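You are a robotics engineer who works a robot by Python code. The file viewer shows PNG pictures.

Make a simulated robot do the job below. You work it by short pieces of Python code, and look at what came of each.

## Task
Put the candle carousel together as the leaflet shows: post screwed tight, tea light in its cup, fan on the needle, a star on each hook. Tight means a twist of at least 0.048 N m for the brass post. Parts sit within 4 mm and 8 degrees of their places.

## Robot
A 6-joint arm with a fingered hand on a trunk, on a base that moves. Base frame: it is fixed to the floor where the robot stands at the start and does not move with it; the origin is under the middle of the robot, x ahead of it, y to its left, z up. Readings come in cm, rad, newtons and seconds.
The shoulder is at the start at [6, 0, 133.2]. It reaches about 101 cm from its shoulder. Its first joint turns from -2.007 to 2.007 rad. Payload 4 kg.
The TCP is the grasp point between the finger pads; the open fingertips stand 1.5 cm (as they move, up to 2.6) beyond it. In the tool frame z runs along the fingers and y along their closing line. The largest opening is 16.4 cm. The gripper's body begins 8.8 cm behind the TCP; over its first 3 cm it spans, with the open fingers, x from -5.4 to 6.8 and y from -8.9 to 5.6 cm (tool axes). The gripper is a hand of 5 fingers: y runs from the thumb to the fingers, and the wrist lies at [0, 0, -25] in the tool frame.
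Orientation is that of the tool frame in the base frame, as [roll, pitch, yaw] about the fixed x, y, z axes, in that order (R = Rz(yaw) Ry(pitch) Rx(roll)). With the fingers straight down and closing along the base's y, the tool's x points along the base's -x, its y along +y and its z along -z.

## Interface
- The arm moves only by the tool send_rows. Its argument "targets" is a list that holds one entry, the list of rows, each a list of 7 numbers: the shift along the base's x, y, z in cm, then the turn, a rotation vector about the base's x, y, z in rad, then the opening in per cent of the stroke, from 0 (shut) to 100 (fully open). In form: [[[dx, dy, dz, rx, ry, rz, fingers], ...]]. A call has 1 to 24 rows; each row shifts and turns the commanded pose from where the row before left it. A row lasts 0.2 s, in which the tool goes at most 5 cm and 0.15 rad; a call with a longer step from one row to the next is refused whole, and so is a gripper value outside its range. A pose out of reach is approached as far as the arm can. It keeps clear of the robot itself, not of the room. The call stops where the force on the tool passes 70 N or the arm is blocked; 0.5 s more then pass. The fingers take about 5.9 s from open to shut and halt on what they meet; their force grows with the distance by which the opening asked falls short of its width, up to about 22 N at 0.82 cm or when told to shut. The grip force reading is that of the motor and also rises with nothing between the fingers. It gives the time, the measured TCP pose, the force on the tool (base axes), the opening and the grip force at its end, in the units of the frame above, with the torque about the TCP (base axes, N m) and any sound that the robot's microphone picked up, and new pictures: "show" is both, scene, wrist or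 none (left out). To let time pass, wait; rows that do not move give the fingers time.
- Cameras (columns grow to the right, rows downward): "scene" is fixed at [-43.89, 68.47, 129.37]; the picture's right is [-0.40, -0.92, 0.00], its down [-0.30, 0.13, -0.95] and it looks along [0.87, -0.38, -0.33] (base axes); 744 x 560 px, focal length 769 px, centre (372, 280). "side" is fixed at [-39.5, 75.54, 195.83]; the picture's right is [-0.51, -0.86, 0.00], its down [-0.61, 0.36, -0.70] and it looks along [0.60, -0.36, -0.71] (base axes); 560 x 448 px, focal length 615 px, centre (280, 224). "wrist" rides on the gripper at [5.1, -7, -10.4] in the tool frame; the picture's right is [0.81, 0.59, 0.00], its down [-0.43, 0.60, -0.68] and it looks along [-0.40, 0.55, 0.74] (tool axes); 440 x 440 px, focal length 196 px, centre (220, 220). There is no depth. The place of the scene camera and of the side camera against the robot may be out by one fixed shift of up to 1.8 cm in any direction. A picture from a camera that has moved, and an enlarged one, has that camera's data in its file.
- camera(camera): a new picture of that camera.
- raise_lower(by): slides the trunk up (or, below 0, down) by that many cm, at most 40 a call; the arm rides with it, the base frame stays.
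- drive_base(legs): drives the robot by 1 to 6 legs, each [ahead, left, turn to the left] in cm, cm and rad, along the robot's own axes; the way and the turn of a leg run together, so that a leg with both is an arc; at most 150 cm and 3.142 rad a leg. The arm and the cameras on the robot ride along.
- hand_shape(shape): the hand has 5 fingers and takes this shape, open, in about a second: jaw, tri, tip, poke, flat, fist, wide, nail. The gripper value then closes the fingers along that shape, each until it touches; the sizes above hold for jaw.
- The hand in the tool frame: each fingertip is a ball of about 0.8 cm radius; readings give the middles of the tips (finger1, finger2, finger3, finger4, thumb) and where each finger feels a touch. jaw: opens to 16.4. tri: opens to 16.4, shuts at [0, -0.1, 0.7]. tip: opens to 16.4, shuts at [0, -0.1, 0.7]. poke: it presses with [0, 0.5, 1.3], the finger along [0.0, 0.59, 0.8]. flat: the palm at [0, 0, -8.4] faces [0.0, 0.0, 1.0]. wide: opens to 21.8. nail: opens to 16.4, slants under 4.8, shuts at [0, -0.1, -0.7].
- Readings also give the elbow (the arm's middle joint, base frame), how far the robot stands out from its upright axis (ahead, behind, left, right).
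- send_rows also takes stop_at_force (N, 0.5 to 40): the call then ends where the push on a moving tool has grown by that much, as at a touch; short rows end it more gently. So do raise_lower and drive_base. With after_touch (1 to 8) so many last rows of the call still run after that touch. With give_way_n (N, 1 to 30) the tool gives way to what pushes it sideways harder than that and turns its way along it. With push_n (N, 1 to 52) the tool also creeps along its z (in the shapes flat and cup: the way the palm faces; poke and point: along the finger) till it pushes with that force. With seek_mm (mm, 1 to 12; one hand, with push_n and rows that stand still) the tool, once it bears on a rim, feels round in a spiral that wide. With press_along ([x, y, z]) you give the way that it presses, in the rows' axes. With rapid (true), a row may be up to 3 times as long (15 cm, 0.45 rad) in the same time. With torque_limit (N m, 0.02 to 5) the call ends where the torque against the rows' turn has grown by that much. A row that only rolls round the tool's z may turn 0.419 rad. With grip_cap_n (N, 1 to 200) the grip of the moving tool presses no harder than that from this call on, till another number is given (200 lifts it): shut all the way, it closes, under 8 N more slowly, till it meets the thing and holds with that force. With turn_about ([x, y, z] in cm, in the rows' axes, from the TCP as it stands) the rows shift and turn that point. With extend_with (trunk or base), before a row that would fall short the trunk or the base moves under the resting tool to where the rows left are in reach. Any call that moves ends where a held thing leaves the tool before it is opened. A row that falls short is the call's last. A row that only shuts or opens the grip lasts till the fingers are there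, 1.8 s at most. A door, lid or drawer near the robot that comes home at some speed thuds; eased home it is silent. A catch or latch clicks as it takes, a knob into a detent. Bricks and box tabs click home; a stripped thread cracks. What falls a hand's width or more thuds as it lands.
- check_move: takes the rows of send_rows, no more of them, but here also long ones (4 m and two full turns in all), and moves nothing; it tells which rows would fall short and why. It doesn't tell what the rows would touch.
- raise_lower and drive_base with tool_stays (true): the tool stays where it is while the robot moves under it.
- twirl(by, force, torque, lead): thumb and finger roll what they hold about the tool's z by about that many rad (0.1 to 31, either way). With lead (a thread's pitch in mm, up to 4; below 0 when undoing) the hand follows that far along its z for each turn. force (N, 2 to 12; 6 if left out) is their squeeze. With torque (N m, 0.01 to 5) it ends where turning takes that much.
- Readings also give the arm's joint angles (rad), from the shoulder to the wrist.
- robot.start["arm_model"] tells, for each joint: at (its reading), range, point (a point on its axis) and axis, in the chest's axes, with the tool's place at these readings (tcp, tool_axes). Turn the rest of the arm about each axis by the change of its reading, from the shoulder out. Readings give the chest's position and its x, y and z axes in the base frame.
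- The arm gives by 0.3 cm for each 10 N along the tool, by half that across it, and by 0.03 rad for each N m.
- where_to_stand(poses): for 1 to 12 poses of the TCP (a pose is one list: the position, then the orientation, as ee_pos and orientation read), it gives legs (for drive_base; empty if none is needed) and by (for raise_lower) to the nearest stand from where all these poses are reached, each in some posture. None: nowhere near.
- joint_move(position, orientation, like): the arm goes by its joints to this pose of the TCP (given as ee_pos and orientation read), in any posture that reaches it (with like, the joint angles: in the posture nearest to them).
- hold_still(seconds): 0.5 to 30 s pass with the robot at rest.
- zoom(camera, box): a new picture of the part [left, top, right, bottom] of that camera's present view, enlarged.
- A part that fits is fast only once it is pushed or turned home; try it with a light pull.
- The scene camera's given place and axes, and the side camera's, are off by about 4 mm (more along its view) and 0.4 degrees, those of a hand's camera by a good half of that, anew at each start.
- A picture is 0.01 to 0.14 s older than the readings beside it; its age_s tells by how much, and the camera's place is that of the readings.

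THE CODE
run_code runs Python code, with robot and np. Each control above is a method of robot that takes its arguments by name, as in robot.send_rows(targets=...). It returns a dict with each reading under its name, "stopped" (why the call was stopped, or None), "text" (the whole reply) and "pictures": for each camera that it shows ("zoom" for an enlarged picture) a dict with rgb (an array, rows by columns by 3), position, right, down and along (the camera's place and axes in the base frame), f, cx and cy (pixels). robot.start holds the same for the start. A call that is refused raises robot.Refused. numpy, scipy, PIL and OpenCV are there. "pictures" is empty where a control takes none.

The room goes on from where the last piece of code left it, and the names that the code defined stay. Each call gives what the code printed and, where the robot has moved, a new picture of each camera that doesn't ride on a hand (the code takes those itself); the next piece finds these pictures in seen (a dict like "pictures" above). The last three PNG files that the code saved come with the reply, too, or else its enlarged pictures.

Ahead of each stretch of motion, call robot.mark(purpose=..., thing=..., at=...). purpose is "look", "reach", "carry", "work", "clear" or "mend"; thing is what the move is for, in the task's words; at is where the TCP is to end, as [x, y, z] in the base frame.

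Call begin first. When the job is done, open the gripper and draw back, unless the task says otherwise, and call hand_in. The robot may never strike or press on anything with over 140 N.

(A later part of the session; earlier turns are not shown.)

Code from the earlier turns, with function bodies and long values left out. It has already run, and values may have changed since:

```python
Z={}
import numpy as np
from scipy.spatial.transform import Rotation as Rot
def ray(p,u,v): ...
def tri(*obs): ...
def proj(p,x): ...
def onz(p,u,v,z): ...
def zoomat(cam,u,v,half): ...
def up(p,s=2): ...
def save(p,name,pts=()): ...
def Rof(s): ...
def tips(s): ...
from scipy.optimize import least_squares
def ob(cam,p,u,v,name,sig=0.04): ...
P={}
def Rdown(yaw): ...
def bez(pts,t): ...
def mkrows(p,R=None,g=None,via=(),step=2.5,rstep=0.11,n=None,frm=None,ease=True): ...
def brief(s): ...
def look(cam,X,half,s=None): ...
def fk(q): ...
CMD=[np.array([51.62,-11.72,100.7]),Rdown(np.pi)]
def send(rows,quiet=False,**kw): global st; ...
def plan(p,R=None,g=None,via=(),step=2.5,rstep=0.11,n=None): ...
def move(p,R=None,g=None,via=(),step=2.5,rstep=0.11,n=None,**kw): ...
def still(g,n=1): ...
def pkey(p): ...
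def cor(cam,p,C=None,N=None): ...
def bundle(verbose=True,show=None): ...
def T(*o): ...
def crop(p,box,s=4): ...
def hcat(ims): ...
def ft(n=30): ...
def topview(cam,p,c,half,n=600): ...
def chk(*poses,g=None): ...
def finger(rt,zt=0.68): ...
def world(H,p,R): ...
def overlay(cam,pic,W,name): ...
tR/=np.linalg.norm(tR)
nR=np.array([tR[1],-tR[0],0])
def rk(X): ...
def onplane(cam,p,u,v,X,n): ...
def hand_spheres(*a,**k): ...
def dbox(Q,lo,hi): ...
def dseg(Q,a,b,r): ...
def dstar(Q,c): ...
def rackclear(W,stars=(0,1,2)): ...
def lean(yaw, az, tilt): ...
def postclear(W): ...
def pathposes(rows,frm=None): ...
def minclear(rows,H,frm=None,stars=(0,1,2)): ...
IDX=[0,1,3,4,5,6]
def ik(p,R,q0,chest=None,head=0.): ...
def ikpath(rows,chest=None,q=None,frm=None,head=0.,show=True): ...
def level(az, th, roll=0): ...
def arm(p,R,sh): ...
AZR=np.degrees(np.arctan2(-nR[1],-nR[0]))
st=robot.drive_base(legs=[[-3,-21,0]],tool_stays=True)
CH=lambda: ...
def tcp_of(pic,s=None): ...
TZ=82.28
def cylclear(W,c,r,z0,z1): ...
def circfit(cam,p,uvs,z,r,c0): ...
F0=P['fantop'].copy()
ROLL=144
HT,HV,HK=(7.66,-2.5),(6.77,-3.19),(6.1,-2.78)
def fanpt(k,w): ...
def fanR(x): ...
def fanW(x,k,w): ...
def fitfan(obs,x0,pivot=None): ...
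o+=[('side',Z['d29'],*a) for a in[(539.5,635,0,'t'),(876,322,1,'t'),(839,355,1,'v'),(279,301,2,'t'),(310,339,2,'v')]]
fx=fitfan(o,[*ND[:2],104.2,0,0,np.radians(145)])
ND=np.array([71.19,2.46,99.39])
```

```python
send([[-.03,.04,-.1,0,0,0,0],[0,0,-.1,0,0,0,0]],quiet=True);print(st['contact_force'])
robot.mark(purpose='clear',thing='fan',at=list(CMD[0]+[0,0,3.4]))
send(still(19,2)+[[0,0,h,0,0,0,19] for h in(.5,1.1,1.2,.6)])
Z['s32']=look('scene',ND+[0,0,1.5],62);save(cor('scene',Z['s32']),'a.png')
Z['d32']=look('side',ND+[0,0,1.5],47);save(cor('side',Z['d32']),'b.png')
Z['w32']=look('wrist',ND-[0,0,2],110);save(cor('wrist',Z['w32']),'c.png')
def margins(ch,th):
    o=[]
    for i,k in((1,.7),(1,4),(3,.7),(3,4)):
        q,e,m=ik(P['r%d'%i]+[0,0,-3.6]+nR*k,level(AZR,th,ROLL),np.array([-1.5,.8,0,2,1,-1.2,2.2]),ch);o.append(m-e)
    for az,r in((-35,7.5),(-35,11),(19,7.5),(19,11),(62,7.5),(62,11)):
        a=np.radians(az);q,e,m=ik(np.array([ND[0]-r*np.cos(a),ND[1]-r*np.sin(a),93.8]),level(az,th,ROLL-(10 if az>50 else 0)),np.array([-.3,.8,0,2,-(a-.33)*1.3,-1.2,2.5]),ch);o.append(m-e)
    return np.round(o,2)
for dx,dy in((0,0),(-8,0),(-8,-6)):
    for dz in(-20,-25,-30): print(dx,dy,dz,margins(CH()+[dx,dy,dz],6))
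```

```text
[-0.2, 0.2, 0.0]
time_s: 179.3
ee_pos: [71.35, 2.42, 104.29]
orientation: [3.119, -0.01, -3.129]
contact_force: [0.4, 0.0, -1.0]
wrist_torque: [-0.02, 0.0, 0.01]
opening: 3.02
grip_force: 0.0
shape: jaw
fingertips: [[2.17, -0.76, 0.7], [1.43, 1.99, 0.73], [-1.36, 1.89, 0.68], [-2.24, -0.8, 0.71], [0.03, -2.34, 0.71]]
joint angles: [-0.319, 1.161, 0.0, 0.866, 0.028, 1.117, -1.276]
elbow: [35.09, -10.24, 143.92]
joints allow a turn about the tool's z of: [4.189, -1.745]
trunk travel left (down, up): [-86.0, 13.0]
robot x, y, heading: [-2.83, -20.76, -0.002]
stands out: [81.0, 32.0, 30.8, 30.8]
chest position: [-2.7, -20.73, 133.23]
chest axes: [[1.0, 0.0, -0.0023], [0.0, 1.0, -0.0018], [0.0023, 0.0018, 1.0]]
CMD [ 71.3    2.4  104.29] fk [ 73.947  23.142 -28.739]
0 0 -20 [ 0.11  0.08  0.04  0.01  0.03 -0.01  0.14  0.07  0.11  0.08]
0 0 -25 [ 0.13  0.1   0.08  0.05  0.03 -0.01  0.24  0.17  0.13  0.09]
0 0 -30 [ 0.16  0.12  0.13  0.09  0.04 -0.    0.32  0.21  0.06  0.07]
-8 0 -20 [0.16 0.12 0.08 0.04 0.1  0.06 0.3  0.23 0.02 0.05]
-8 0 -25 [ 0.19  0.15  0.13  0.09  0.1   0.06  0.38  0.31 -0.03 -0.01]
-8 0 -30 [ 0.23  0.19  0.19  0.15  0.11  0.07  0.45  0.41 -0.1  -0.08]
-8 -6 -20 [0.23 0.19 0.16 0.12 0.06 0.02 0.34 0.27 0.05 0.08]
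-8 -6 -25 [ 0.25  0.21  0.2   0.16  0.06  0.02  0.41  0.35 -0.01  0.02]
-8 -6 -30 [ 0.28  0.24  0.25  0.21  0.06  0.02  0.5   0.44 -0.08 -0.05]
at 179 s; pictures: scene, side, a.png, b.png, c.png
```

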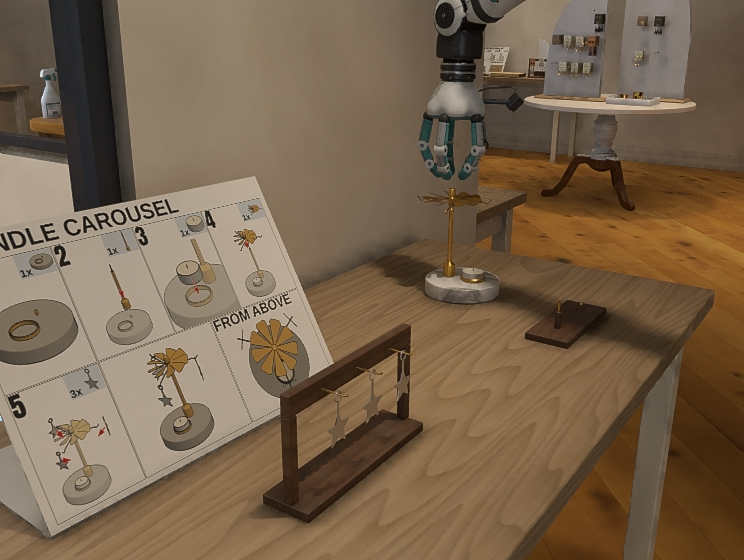

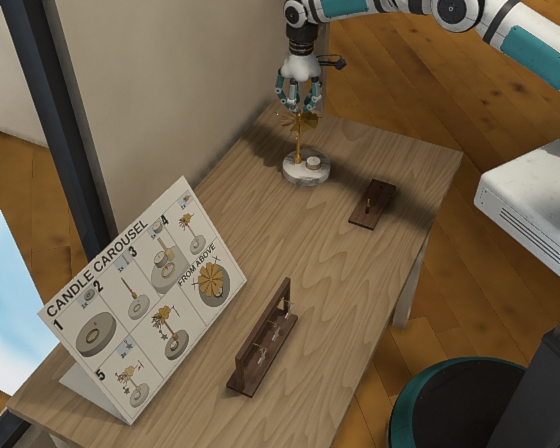

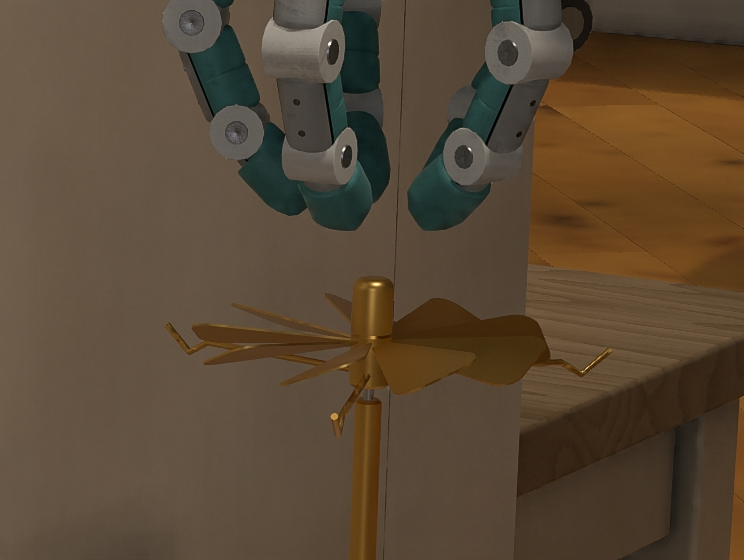

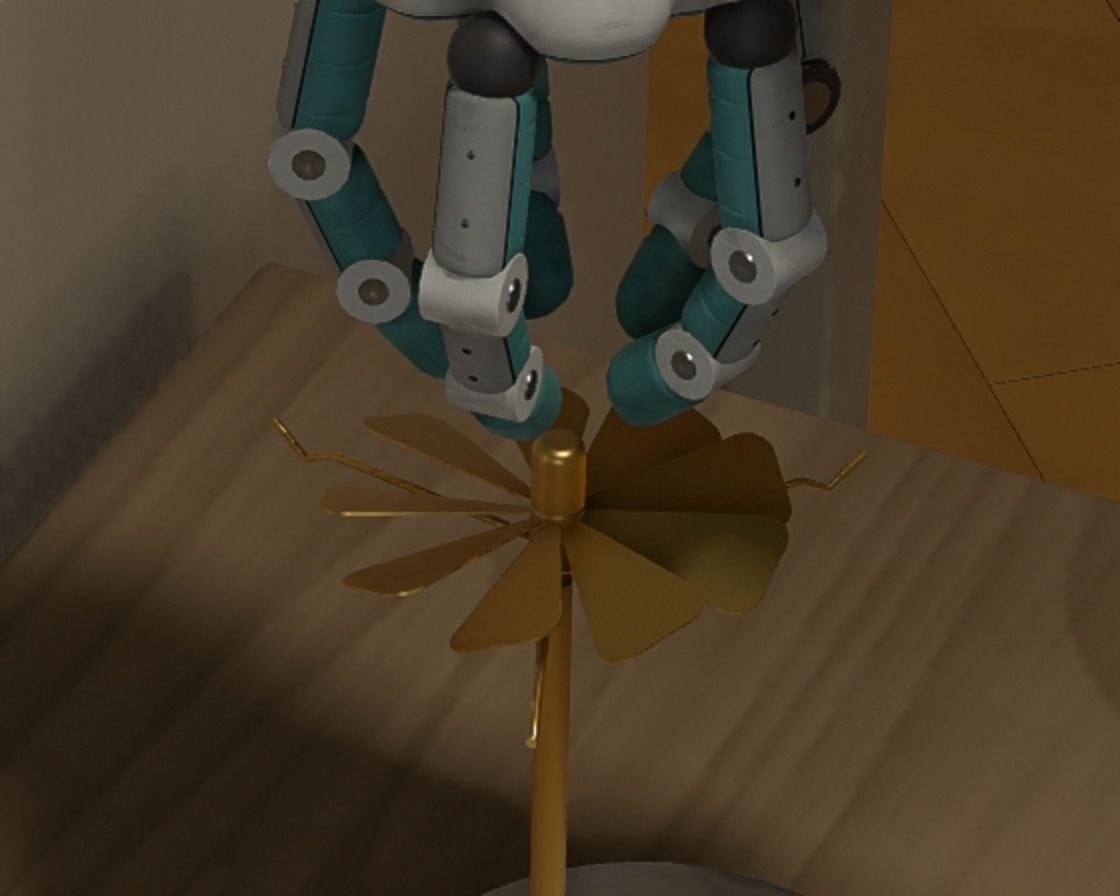

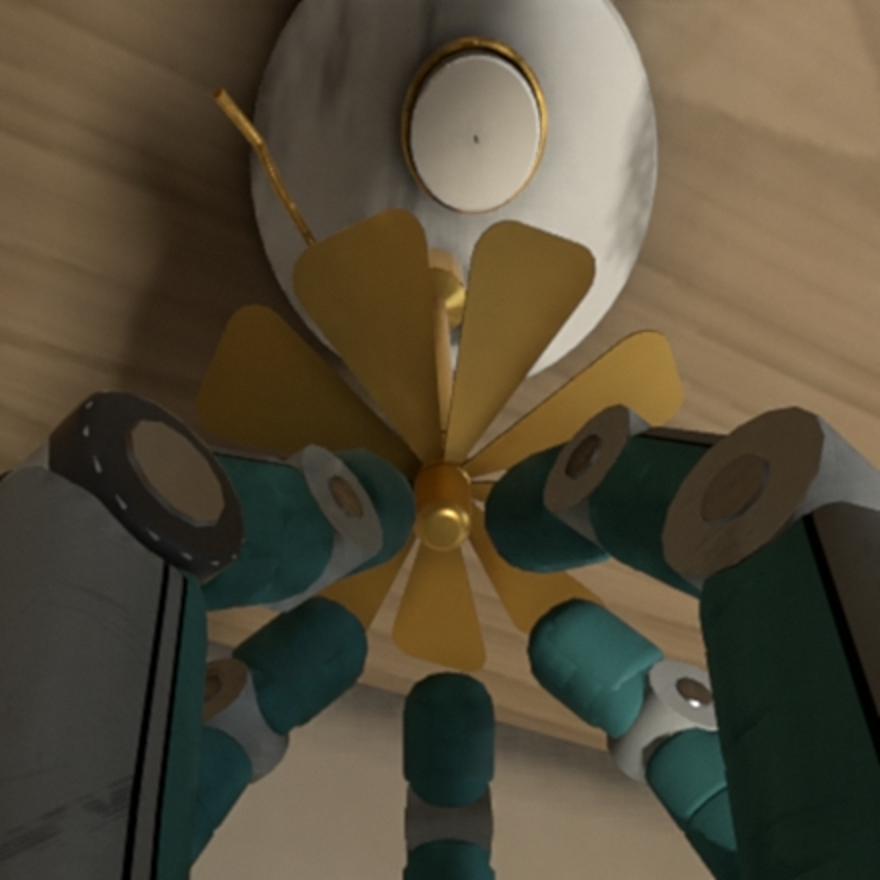

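```python
o=[('scene',Z['s32'],*a) for a in[(335,418,0,'t'),(339,435,0,'v'),(610,349,1,'t'),(582,375,1,'v'),(168,325,2,'t'),(190,353,2,'v'),(373,279,0,'top')]]
o+=[('side',Z['d32'],*a) for a in[(531.5,743,0,'t'),(864,454,1,'t'),(830,487,1,'v'),(276,421,2,'t'),(306,458,2,'v')]]
fx=fitfan(o,[*ND[:2],101,0,0,np.radians(145)])
def fkW(q,ch): a,B=fk(q);return a+ch,B
def posik(p,w,q0,ch):
    def mk(x): return np.array([x[0],x[1],0,x[2],*w])
    return mk(least_squares(lambda x:fkW(mk(x),ch)[0]-p,np.array(q0)[[0,1,3]]).x)
def rows_from(poses,g,frm=None):
    p0,R0=frm or CMD;rows=[]
    for p,R in poses: rows.append([*map(float,p-p0),*map(float,Rot.from_matrix(R@R0.T).as_rotvec()),float(g)]);p0,R0=p,R
    return rows
def easing(n):
    w=np.ones(n);w[[0,-1]]=.45;w[[1,-2]]=.85;return np.cumsum(w)/w.sum()
TH=6
ch0=CH();ch1=ch0+[0,0,-28]
q=np.array(st['joint angles']);qa=q.copy();mid=np.array([52,12,105.]);poses=[]
for s in easing(18):
    q=posik(bez([CMD[0],CMD[0]+[-2,1,3],mid],s),qa[4:]+s*(np.array([0,.25,1.3])-qa[4:]),q,ch0);poses.append(fkW(q,ch0))
rowsA=rows_from(poses,21);print('A max',max(np.linalg.norm(r[3:6]) for r in rowsA),q,[cylclear(world(hand_spheres(3.4),p,R),ND,7.8,TZ,101) for p,R in poses[:9]])
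for dz in(-7,-14,-21,-28):
    q,e,m=ik(*poses[-1],q,ch0+[0,0,dz]);print(dz,q,e,m)
print(robot.check_move(targets=[rowsA])['text'])
```

```text
fan top [ 71.226   2.419 100.981] tilt [0.763 0.796] az 143.59544385408986 res [ 0.   -0.   -0.02  0.01  0.    0.03 -0.02 -0.02  0.02  0.02  0.02 -0.02
  0.03 -0.02 -0.    0.    0.02 -0.03 -0.05  0.02 -0.03 -0.01  0.02  0.03]
A max 0.15122882525251063 [-0.591  0.627  0.     1.909  0.     0.25   1.3  ] [1.88, 2.14, 2.4, 2.6, 2.76, 2.87, 2.95, 2.99, 3.02]
-7 [-0.591  0.484  0.     1.915  0.     0.387  1.3  ] 3.063838675909572e-06 0.6503975036115031
-14 [-0.591  0.363  0.     1.887  0.     0.537  1.3  ] 3.3431779321748035e-06 0.67680341590105
-21 [-0.59   0.267  0.     1.825  0.     0.694  1.3  ] 3.8025237601410825e-06 0.5813124990022589
-28 [-0.59   0.201  0.     1.729  0.     0.857  1.3  ] 4.519055985292538e-06 0.5149050022707753
every row is in reach
fingertips at the last pose, as now bent (base frame): [[53.1, 14.2, 104.9], [54.5, 11.9, 104.9], [52.8, 9.8, 104.0], [50.3, 11.0, 103.4], [50.5, 13.7, 104.0]]
at 179 s; pictures: scene, side
```

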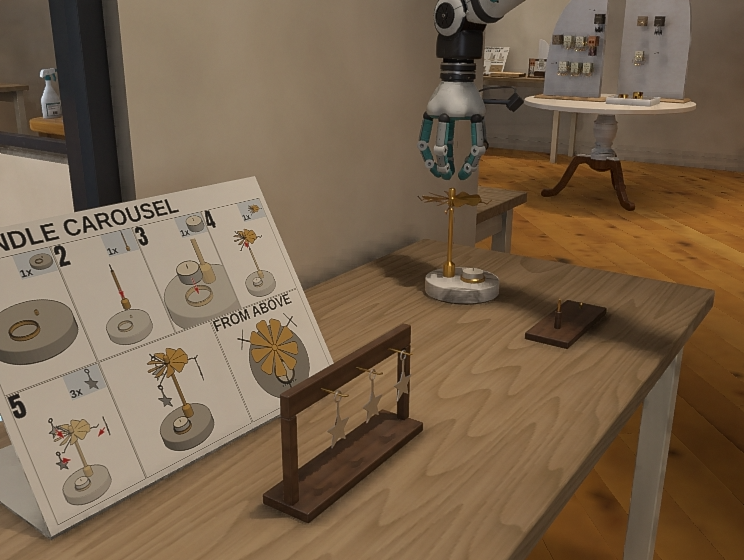

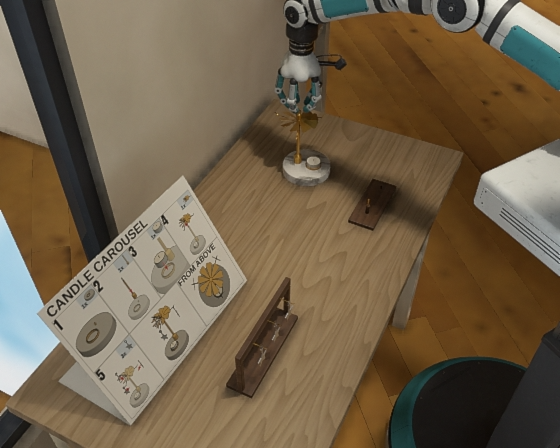

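```python
q=qa.copy();poses=[]
for s in easing(20):
    q=posik(bez([CMD[0],CMD[0]+[-2,1,3],mid],s),qa[4:]+s*(np.array([0,.2,1.45])-qa[4:]),q,ch0);poses.append(fkW(q,ch0))
rowsA=rows_from(poses,21);endA=poses[-1]
qm=ik(*endA,q+[0,-.4,0,-.2,0,.6,0],ch1)[0]
def starc(i): return P['r%d'%i]+[0,0,-3.63]
Rs=level(AZR,TH,ROLL)
def star_tcp(i,k=0): return starc(i)-Rs[:,2]*.66+nR*k
L0=np.array([42.5,34.6,82.3]);Lu=np.array([55.9,41.4,108.7])-L0;Ln=np.cross(np.array([23.2,71.2,82.3])-L0,Lu);Ln/=np.linalg.norm(Ln);Lt=np.cross(Lu/np.linalg.norm(Lu),Ln)
def others(W,ch):
    D=W[:,:3]-L0;Q=np.c_[D@Lt,D@Lu/np.linalg.norm(Lu),D@Ln];r=W[:,3]
    return dict(leaf=round(float((dbox(Q,[-.5,0,-.3],[42.5,30.5,.3])-r).min()),1),box=round(float((dbox(W[:,:3]-ch,[-20,-22,-22],[17,22,-10])-r).min()),1),peg=round(float((dseg(W[:,:3],[46.1,-2.95,83],[46.1,-2.95,87.8],.5)-r).min()),1),fan=cylclear(W,ND,7.8,97.6,101),base=cylclear(W,[68.9,.9],6.6,82,87.1))
def allclear(poses,op,ch,stars=(0,1,2)):
    H=hand_spheres(op);o={}
    for p,R in poses:
        W=world(H,p,R);d={k:v[0] for k,v in rackclear(W,stars).items()};d.update(others(W,ch))
        for k,v in d.items(): o[k]=min(o.get(k,99),v)
    return o
def planB(qm,ch):
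    qe=ik(star_tcp(3,3.2),Rs,np.array([-1.5,.8,0,2,1,-1.2,2.2]),ch)[0];poses=[];q=qm.copy();p0=fkW(qm,ch)[0];pe=star_tcp(3,3.2)
    for s in easing(24):
        f5=np.clip((s-.42)/.58,0,1);f5=f5*f5*(3-2*f5)
        w=[qm[4]+(qe[4]-qm[4])*f5,qm[5]+(qe[5]-qm[5])*(1.25*s-.25*s*s),qm[6]+(qe[6]-qm[6])*(1.6*s-.6*s*s)]
        q=posik(bez([p0,[46,30,104],[33,38,106],pe+[0,0,11],pe],s),w,q,ch);poses.append(fkW(q,ch));QS.append(q)
    return poses
QS=[];pb=planB(qm,ch1);rb=rows_from(pb,21,endA)
for (p,R),r,q in zip(pb,rb,QS): print(p,round(np.linalg.norm(r[:3]),1),round(np.linalg.norm(r[3:6]),3),q[IDX])
print(allclear(pb,3.5,ch1))
```

```text
[ 51.506  13.41  104.927] 1.5 0.04 [-0.615  0.173  1.784  0.     0.759  1.475]
[ 50.487  15.94  104.822] 2.7 0.075 [-0.659  0.155  1.828  0.     0.66   1.523]
[ 49.159  18.691 104.74 ] 3.1 0.086 [-0.709  0.138  1.879  0.     0.545  1.577]
[ 47.709  21.194 104.684] 2.9 0.084 [-0.755  0.123  1.928  0.     0.432  1.629]
[ 46.154  23.446 104.638] 2.7 0.082 [-0.799  0.112  1.976  0.     0.321  1.68 ]
[ 44.513  25.446 104.584] 2.6 0.079 [-0.841  0.103  2.022  0.     0.212  1.728]
[ 42.804  27.199 104.507] 2.4 0.077 [-0.88   0.097  2.066  0.     0.105  1.775]
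[ 41.046  28.707 104.393] 2.3 0.074 [-0.917  0.094  2.109  0.     0.001  1.82 ]
[ 39.259  29.977 104.227] 2.2 0.071 [-0.952  0.093  2.151  0.    -0.102  1.862]
[ 37.459  31.019 103.997] 2.1 0.068 [-0.986  0.096  2.192  0.    -0.202  1.903]
[ 35.667  31.843 103.69 ] 2.0 0.069 [-1.019  0.101  2.231  0.012 -0.3    1.942]
[ 33.901  32.464 103.296] 1.9 0.082 [-1.056  0.11   2.269  0.058 -0.397  1.979]
[ 32.18   32.895 102.804] 1.8 0.094 [-1.1    0.122  2.303  0.132 -0.491  2.014]
[ 30.523  33.157 102.205] 1.8 0.102 [-1.153  0.139  2.334  0.227 -0.583  2.047]
[ 28.949  33.267 101.491] 1.7 0.105 [-1.212  0.161  2.358  0.34  -0.672  2.079]
[ 27.479  33.25  100.654] 1.7 0.103 [-1.278  0.189  2.373  0.462 -0.76   2.108]
[26.13  33.129 99.687] 1.7 0.098 [-1.347  0.225  2.378  0.589 -0.846  2.135]
[24.923 32.932 98.586] 1.6 0.091 [-1.415  0.27   2.373  0.715 -0.929  2.161]
[23.876 32.687 97.345] 1.6 0.083 [-1.478  0.324  2.356  0.833 -1.011  2.184]
[23.01  32.425 95.961] 1.7 0.075 [-1.534  0.387  2.331  0.937 -1.09   2.206]
[22.345 32.181 94.431] 1.7 0.066 [-1.58   0.46   2.297  1.023 -1.167  2.226]
[21.899 31.99  92.753] 1.7 0.058 [-1.613  0.54   2.259  1.083 -1.243  2.244]
[21.709 31.898 91.209] 1.6 0.046 [-1.63   0.614  2.227  1.11  -1.305  2.257]
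[21.682 31.884 90.348] 0.9 0.025 [-1.635  0.654  2.21   1.113 -1.337  2.264]
{'bar': 1.36, 'up': 2.59, 'foot': 4.78, 'pins': -0.3, 'stars': 0.6, 'table': 1.9, 'leaf': 12.7, 'box': 11.8, 'peg': 20.2, 'fan': 11.5, 'base': 20.39}
at 179 s; pictures: none, as the robot has not moved
```

```python
def planB(qm,ch,k=2.8):
    qe=ik(star_tcp(3,k),Rs,np.array([-1.5,.8,0,2,1,-1.2,2.2]),ch)[0];poses=[];q=qm.copy();p0=fkW(qm,ch)[0];pe=star_tcp(3,k);QS.clear()
    for s in easing(22):
        f5=np.clip((s-.40)/.60,0,1);f5=f5*f5*(3-2*f5)
        w=[qm[4]+(qe[4]-qm[4])*f5,qm[5]+(qe[5]-qm[5])*(1.3*s-.3*s*s),qm[6]+(qe[6]-qm[6])*(1.6*s-.6*s*s)]
        q=posik(bez([p0,[46,29,104],[34,32,103],[23.5,28,93],pe],s),w,q,ch);poses.append(fkW(q,ch));QS.append(q)
    return poses
pb=planB(qm,ch1);rb=rows_from(pb,21,endA);cl=allclear(pb,3.5,ch1)
print(cl,max(q[3] for q in QS),max(np.linalg.norm(r[3:6]) for r in rb),max(np.linalg.norm(r[3:6]) for r in rowsA))
if min(cl.values())>1.2 and max(q[3] for q in QS)<2.48:
    robot.mark(purpose='reach',thing='star',at=list(star_tcp(3)))
    send(rowsA)
    st=robot.raise_lower(by=-28,tool_stays=True);print(st['text'])
    qm=np.array(st['joint angles']);chB=CMD[0]-fk(qm)[0];print(chB,CH())
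    pb=planB(qm,chB);rb=rows_from(pb,21);print(allclear(pb,3.5,chB),max(np.linalg.norm(r[3:6]) for r in rb))
    print(robot.check_move(targets=[rb])['text'])
```

```text
{'bar': 0.15, 'up': 0.84, 'foot': 4.5, 'pins': 0.05, 'stars': 0.61, 'table': 1.9, 'leaf': 13.4, 'box': 9.2, 'peg': 20.2, 'fan': 11.55, 'base': 20.41} 2.4313470059311073 0.10425412781085983 0.14342841479296342
at 179 s; pictures: none, as the robot has not moved
```

```python
SH=np.array([5.9,0.02,0.04])
def fastik(p,R,ch,neg=True):
    w=np.array(p)-R[:,2]*25-ch-SH;h=np.hypot(w[0],w[1]);D=np.linalg.norm(w);L1,L2=35.49,40.61
    if D>L1+L2-.05: return None
    el=np.arctan2(-w[2],h)+np.arccos(np.clip((D*D+L2*L2-L1*L1)/(2*D*L2),-1,1));f=np.r_[w[:2]/h*np.cos(el),-np.sin(el)]
    return D,np.arccos(f@R[:,2])
def planB(qm,ch,V,k=3.0,n=22):
    qe=ik(star_tcp(3,k),Rs,np.array([-1.5,.8,0,2,1,-1.2,2.2]),ch)[0];poses=[];q=qm.copy();p0=fkW(qm,ch)[0];pe=star_tcp(3,k);QS.clear()
    for s in easing(n):
        f5=np.clip((s-.40)/.60,0,1);f5=f5*f5*(3-2*f5)
        w=[qm[4]+(qe[4]-qm[4])*f5,qm[5]+(qe[5]-qm[5])*(1.3*s-.3*s*s),qm[6]+(qe[6]-qm[6])*(1.6*s-.6*s*s)]
        q=posik(bez([p0,*V,pe],s),w,q,ch);poses.append(fkW(q,ch));QS.append(q)
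    return poses
for V in([[46,29,105],[32,33,108],[19.5,28.5,100]],[[46,29,105],[30,30,106],[20,27.5,97]],[[46,27,105],[30,26,104],[22,26,94]],[[46,29,105],[30,33,109],[18.5,30,102]]):
    pb=planB(qm,ch1,V);print(V,allclear(pb,3.5,ch1),round(max(q[3] for q in QS),2))
```

```text
[[46, 29, 105], [32, 33, 108], [19.5, 28.5, 100]] {'bar': 3.06, 'up': 4.09, 'foot': 4.64, 'pins': 1.45, 'stars': 2.17, 'table': 1.9, 'leaf': 14.6, 'box': 10.0, 'peg': 20.3, 'fan': 11.61, 'base': 20.48} 2.46
[[46, 29, 105], [30, 30, 106], [20, 27.5, 97]] {'bar': 2.67, 'up': 3.59, 'foot': 4.64, 'pins': 1.43, 'stars': 2.17, 'table': 1.9, 'leaf': 15.1, 'box': 8.9, 'peg': 20.2, 'fan': 11.6, 'base': 20.48} 2.49
[[46, 27, 105], [30, 26, 104], [22, 26, 94]] {'bar': 3.18, 'up': 3.97, 'foot': 4.64, 'pins': 1.3, 'stars': 2.17, 'table': 1.9, 'leaf': 16.2, 'box': 7.6, 'peg': 20.1, 'fan': 11.52, 'base': 20.42} 2.53
[[46, 29, 105], [30, 33, 109], [18.5, 30, 102]] {'bar': 4.09, 'up': 4.45, 'foot': 4.64, 'pins': 1.65, 'stars': 2.17, 'table': 1.9, 'leaf': 15.0, 'box': 10.6, 'peg': 20.3, 'fan': 11.61, 'base': 20.49} 2.46
at 179 s; pictures: none, as the robot has not moved
```

```python
VB=[[46,29,105],[30,33,109],[18.5,30,102]]
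robot.mark(purpose='reach',thing='star',at=list(star_tcp(3)))
send(rowsA)
st=robot.raise_lower(by=-28,tool_stays=True);print(st['text'])
qm=np.array(st['joint angles']);chB=CMD[0]-fk(qm)[0];print(chB,CH())
pb=planB(qm,chB,VB);rb=rows_from(pb,21);print(allclear(pb,3.5,chB),max(np.linalg.norm(r[3:6]) for r in rb))
print(robot.check_move(targets=[rb])['text'])
```

```text
time_s: 183.8
ee_pos: [52.01, 12.04, 104.87]
orientation: [3.1, -0.388, 0.715]
contact_force: [-0.2, -0.3, 0.6]
wrist_torque: [0.0, 0.01, -0.02]
opening: 3.29
grip_force: 0.0
shape: jaw
fingertips: [[2.4, -0.81, 0.67], [1.52, 2.11, 0.64], [-1.56, 1.97, 0.73], [-2.39, -0.82, 0.66], [0.05, -2.5, 0.74]]
joint angles: [-0.585, 0.62, 0.0, 1.934, 0.047, 0.197, 1.403]
elbow: [23.04, -7.86, 159.75]
joints allow a turn about the tool's z of: [1.571, -4.363]
trunk travel left (down, up): [-86.0, 13.0]
robot x, y, heading: [-2.83, -20.76, -0.002]
stands out: [60.5, 32.0, 41.8, 30.8]
chest position: [-2.86, -20.68, 133.2]
chest axes: [[1.0, 0.0, -0.0013], [0.0, 1.0, -0.002], [0.0013, 0.002, 1.0]]
CMD [ 52.  12. 105.] fk [ 54.832  32.691 -28.093]
time_s: 188.3
ee_pos: [52.26, 12.03, 104.98]
orientation: [3.1, -0.388, 0.717]
contact_force: [-0.1, -0.2, 0.2]
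wrist_torque: [0.02, 0.03, -0.01]
opening: 3.29
grip_force: 0.2
shape: jaw
fingertips: [[2.4, -0.81, 0.67], [1.52, 2.11, 0.64], [-1.56, 1.97, 0.73], [-2.39, -0.82, 0.66], [0.05, -2.5, 0.74]]
joint angles: [-0.583, 0.187, 0.0, 1.758, 0.016, 0.808, 1.435]
elbow: [11.47, -15.1, 139.14]
trunk travel left (down, up): [-58.0, 41.0]
robot x, y, heading: [-2.83, -20.76, -0.002]
stands out: [60.6, 32.0, 41.8, 30.8]
chest position: [-2.91, -20.69, 105.31]
chest axes: [[1.0, 0.0, -0.001], [0.0, 1.0, -0.0018], [0.001, 0.0018, 1.0]]
[ -2.903 -20.687 105.288] [ -2.91 -20.69 105.21]
{'bar': 4.09, 'up': 4.45, 'foot': 4.64, 'pins': 1.65, 'stars': 2.17, 'table': 1.9, 'leaf': 15.0, 'box': 10.6, 'peg': 20.2, 'fan': 11.59, 'base': 20.48} 0.10752710334222114
every row is in reach
fingertips at the last pose, as now bent (base frame): [[23.5, 31.2, 92.2], [23.8, 30.2, 89.4], [22.4, 32.2, 87.7], [21.2, 34.3, 89.4], [22.0, 33.7, 92.2]]
at 188 s; pictures: scene, side
```

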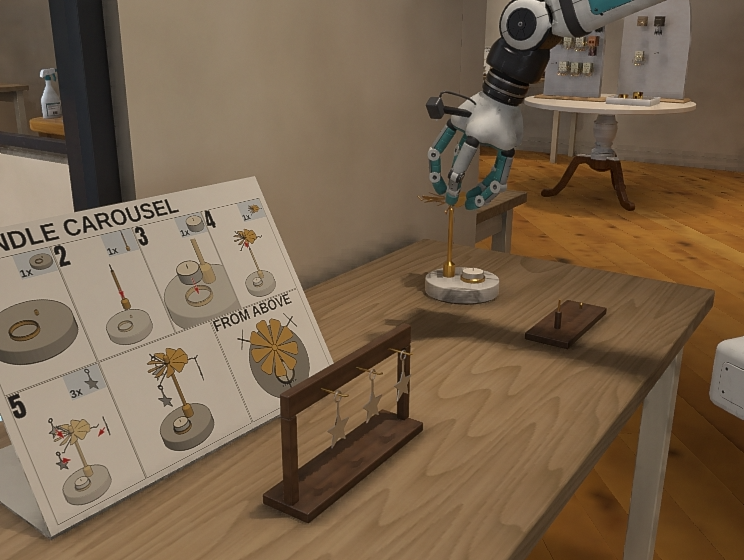

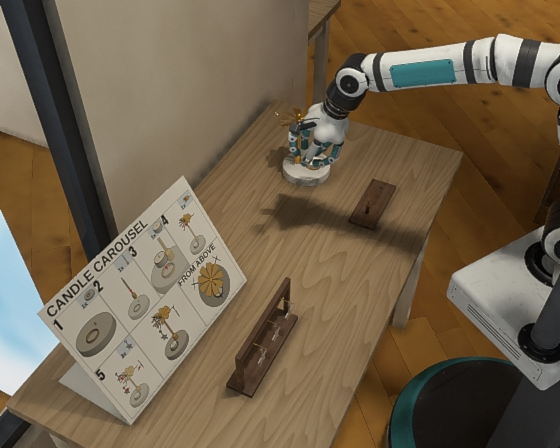

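```python
print(Rot.from_matrix(Rof(st)@CMD[1].T).as_rotvec(),Rot.from_matrix(Rof(st)@fk(qm)[1].T).as_rotvec())
CMD[1]=Rof(st);CMD[0]=np.array([52.08,12.03,105.0]);chB=CMD[0]-fk(qm)[0]
pb=planB(qm,chB,VB);rb=rows_from(pb,21)
ck=robot.check_move(targets=[rb])['text'];print(ck)
def starpts(c,t=None):
    t=tR if t is None else t
    return [c+1.9*(t*np.sin(a)+np.array([0,0,np.cos(a)])) for a in np.arange(1,5)*1.2566]+[c+[0,0,3.63]]
if ck.startswith('every'):
    send(rb)
    Z['s33']=look('scene',starc(3)+nR*1.5+[0,0,1],62);save(cor('scene',Z['s33']),'a.png',list(tips(st))+starpts(starc(3)))
    Z['d33']=look('side',starc(3)+nR*1.5+[0,0,1],47);save(cor('side',Z['d33']),'b.png',list(tips(st))+starpts(starc(3)))
    Z['w33']=look('wrist',starc(3)+[0,0,.2],65);save(cor('wrist',Z['w33']),'c.png',starpts(starc(3)));print(tcp_of(Z['w33']))
```

```text
[ 0.008  0.003 -0.001] [-0.001 -0.001 -0.002]
every row is in reach
fingertips at the last pose, as now bent (base frame): [[23.5, 31.1, 92.2], [23.7, 30.1, 89.4], [22.3, 32.1, 87.7], [21.1, 34.3, 89.4], [21.9, 33.6, 92.2]]
time_s: 194.2
ee_pos: [21.88, 31.85, 90.25]
orientation: [-1.703, -0.631, -0.926]
contact_force: [-0.5, 0.2, 0.3]
wrist_torque: [0.01, 0.0, 0.0]
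opening: 3.27
grip_force: 0.1
shape: jaw
fingertips: [[2.4, -0.81, 0.67], [1.52, 2.11, 0.64], [-1.56, 1.97, 0.73], [-2.39, -0.82, 0.66], [0.05, -2.5, 0.74]]
joint angles: [-1.623, 0.656, 0.0, 2.213, 1.098, -1.337, 2.267]
elbow: [1.77, 3.62, 131.04]
joints allow a turn about the tool's z of: [0.698, -5.236]
trunk travel left (down, up): [-58.0, 41.0]
robot x, y, heading: [-2.83, -20.76, -0.002]
stands out: [30.8, 32.0, 56.9, 30.8]
chest position: [-2.99, -20.73, 105.21]
chest axes: [[1.0, 0.0001, 0.0002], [-0.0001, 1.0, -0.0027], [-0.0002, 0.0027, 1.0]]
CMD [21.851 31.991 90.348] fk [ 24.84   52.543 -14.875]
[21.733 31.885 90.372]
at 194 s; pictures: scene, side, a.png, b.png, c.png
```

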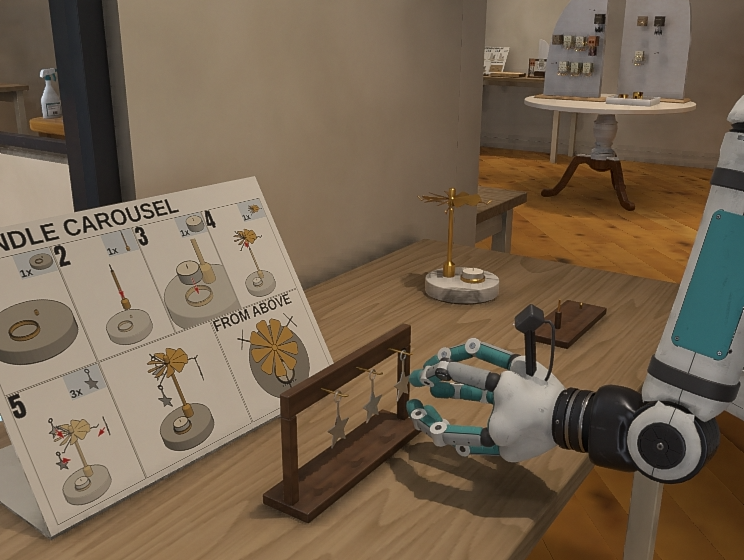

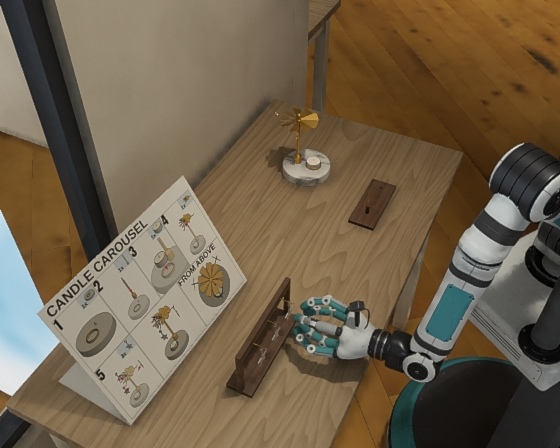

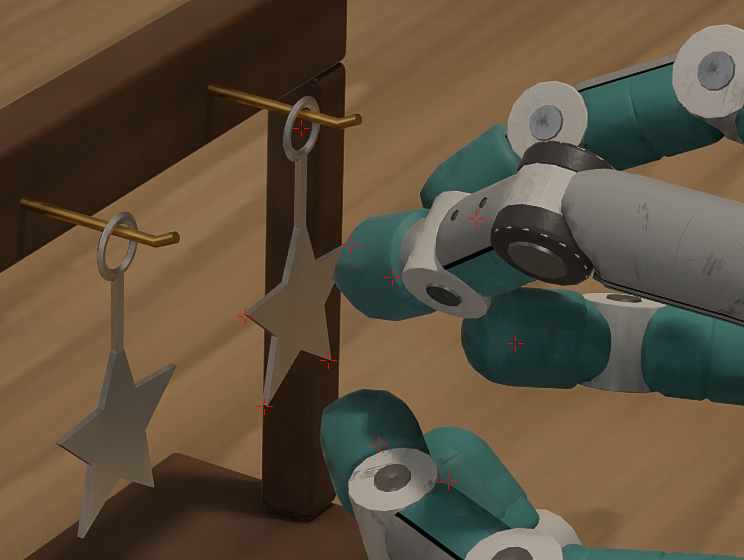

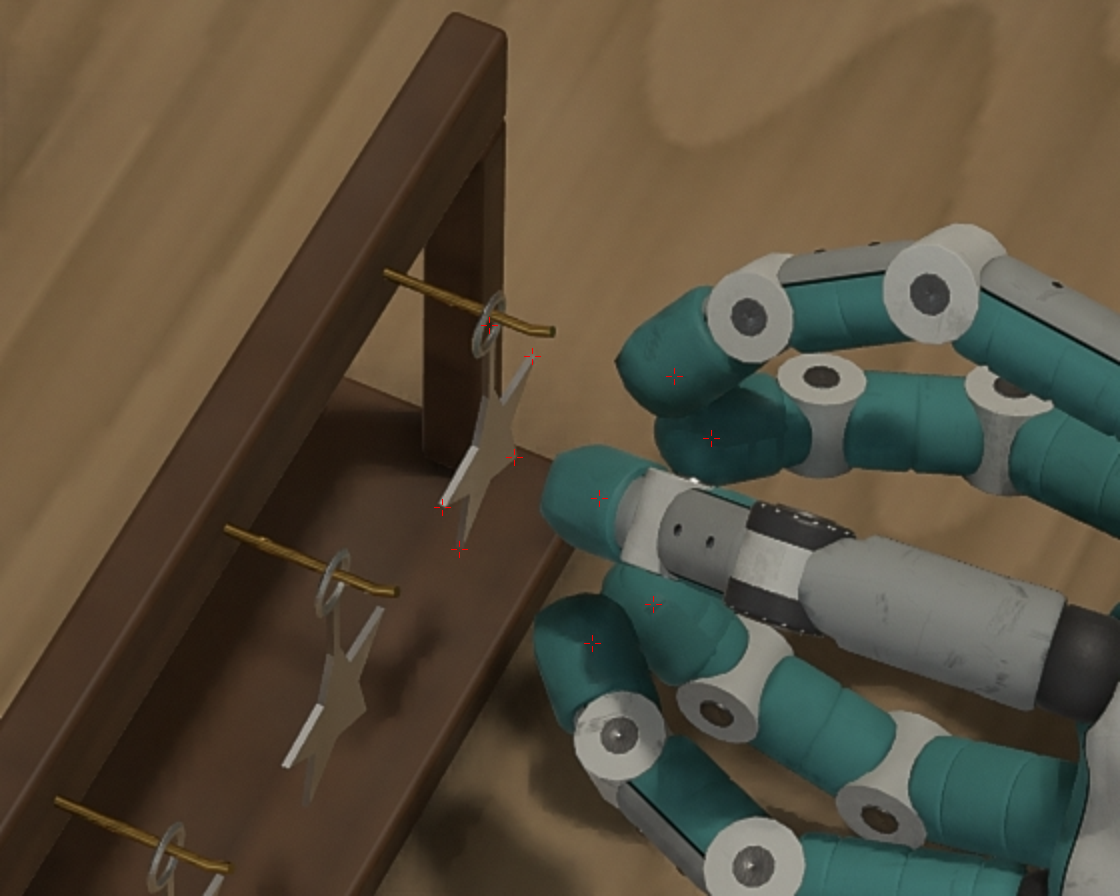

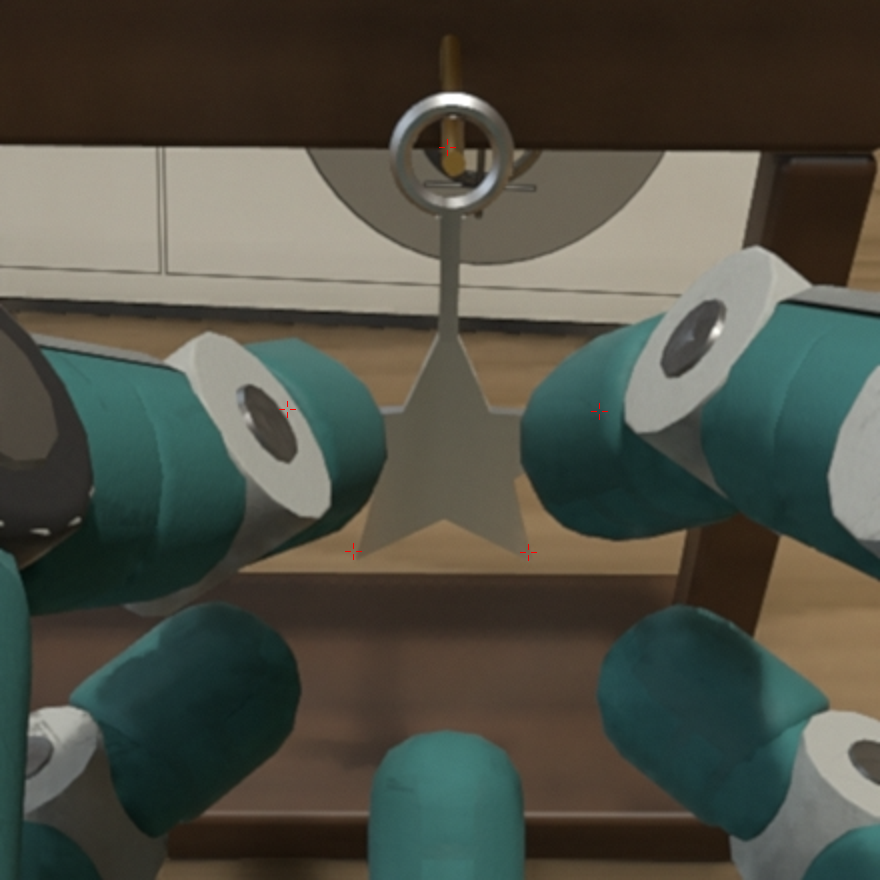

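```python
CMD[0]=np.array([21.83,31.89,90.33])
print(Rot.from_matrix(Rof(st)@Rs.T).as_rotvec())
def starpics(X,tag,marks=True):
    m=(list(tips(st))) if marks else []
    Z['s'+tag]=look('scene',X+[0,0,1.2],62);save(cor('scene',Z['s'+tag]),'a.png',m)
    Z['d'+tag]=look('side',X+[0,0,1.2],47);save(cor('side',Z['d'+tag]),'b.png',m)
    Z['w'+tag]=up(robot.zoom(camera='wrist',box=[162,125,282,245])['pictures']['zoom']);save(Z['w'+tag],'c.png');print('cam tcp',tcp_of(Z['w'+tag]))
move(star_tcp(3),None,21,n=5)
starpics(starc(3),'34')
```

```text
[-0.007 -0.002  0.003]
time_s: 195.6
ee_pos: [24.44, 33.62, 90.18]
orientation: [-1.704, -0.631, -0.926]
contact_force: [0.2, 1.4, 0.2]
wrist_torque: [0.01, -0.02, -0.02]
opening: 3.27
grip_force: 0.2
shape: jaw
fingertips: [[2.4, -0.81, 0.67], [1.52, 2.11, 0.64], [-1.56, 1.97, 0.73], [-2.39, -0.82, 0.66], [0.05, -2.5, 0.74]]
joint angles: [-1.56, 0.677, 0.0, 2.161, 1.042, -1.306, 2.246]
elbow: [3.49, 4.32, 130.37]
joints allow a turn about the tool's z of: [0.698, -5.236]
trunk travel left (down, up): [-58.0, 41.0]
robot x, y, heading: [-2.83, -20.76, -0.002]
stands out: [30.8, 32.0, 58.7, 30.8]
chest position: [-2.99, -20.73, 105.22]
chest axes: [[1.0, 0.0001, 0.0002], [-0.0001, 1.0, -0.0027], [-0.0002, 0.0027, 1.0]]
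CMD [24.386 33.594 90.348] fk [ 27.322  54.301 -14.933]
cam tcp [24.27  33.735 90.304]
at 196 s; pictures: scene, side, a.png, b.png, c.png
```

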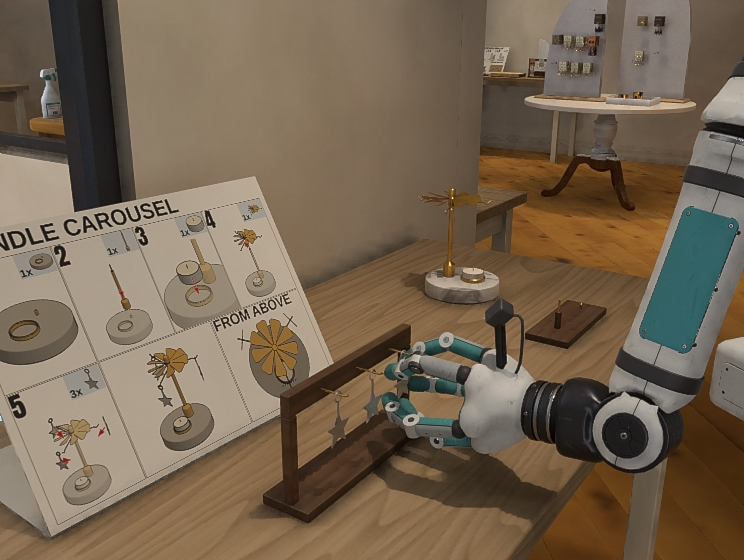

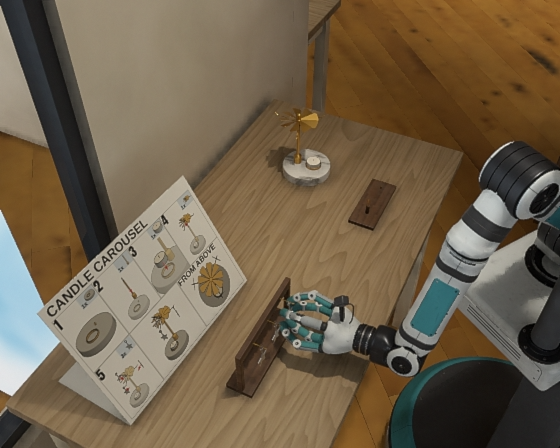

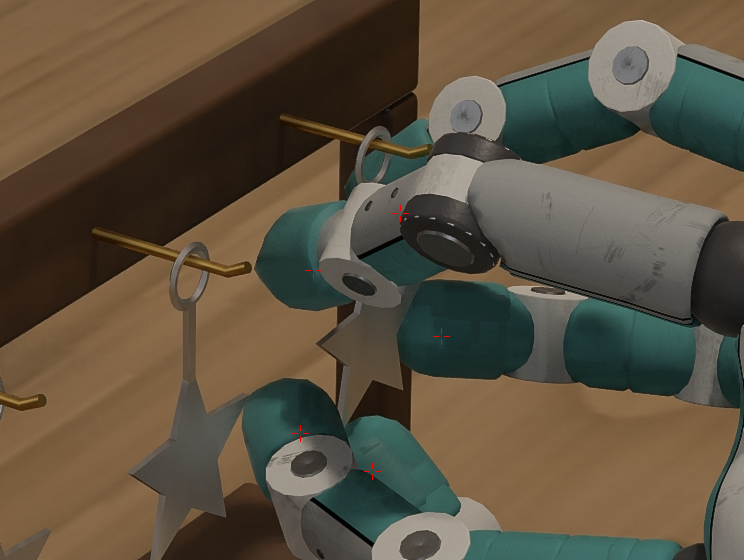

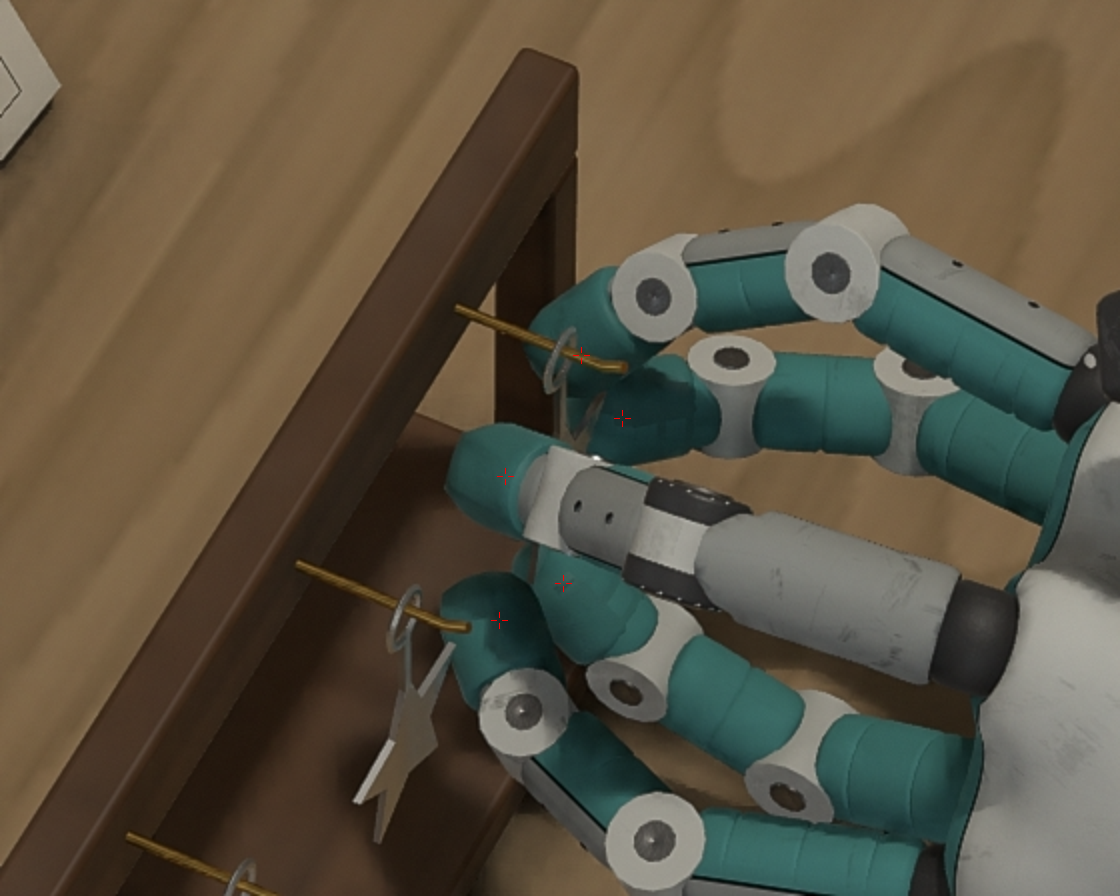

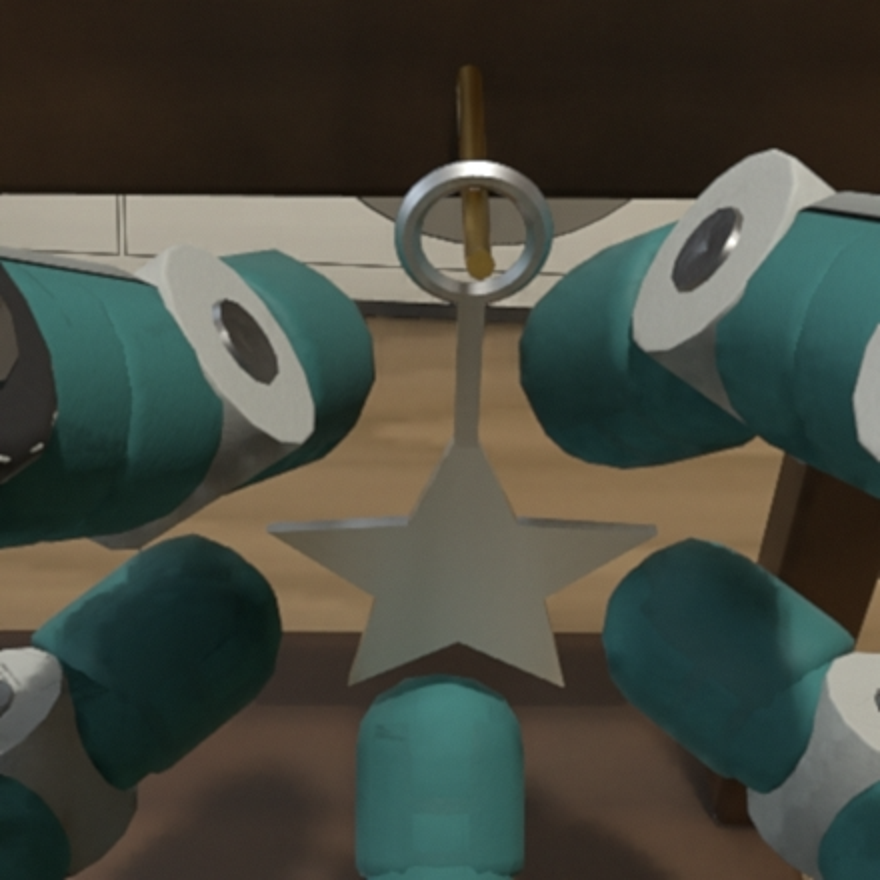

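```python
send([[*(tR[:2]*.16),.08,0,0,0,8]]+still(8,3),grip_cap_n=3)
starpics(starc(3),'35',False)
```

```text
time_s: 196.8
ee_pos: [24.45, 33.41, 90.37]
orientation: [-1.702, -0.629, -0.927]
contact_force: [0.3, 0.7, -0.3]
mean force: [0.07, 0.32, 0.3]
wrist_torque: [-0.01, -0.01, -0.03]
opening: 1.78
grip_force: 3.6
shape: jaw
fingertips: [[1.38, -0.43, 0.6], [1.0, 1.18, 0.63], [-1.01, 1.3, 0.61], [-1.59, -0.49, 0.68], [-0.05, -1.6, 0.56]]
touch: [[1.01, -0.19, 0.24], [0.62, 0.81, 0.61], [-0.69, 0.76, 0.73], [-0.95, -0.29, 0.58], [-0.24, -0.98, 0.36]]
joint angles: [-1.557, 0.674, 0.0, 2.166, 1.038, -1.306, 2.25]
elbow: [3.32, 4.11, 130.8]
joints allow a turn about the tool's z of: [0.698, -5.236]
trunk travel left (down, up): [-58.0, 41.0]
robot x, y, heading: [-2.83, -20.76, -0.002]
stands out: [30.8, 32.0, 57.8, 30.8]
chest position: [-2.98, -20.73, 105.22]
chest axes: [[1.0, 0.0, 0.0002], [0.0, 1.0, -0.0027], [-0.0002, 0.0027, 1.0]]
CMD [24.472 33.459 90.428] fk [ 27.435  54.161 -14.891]
cam tcp [24.5   33.472 90.468]
at 197 s; pictures: scene, side, a.png, b.png, c.png
```

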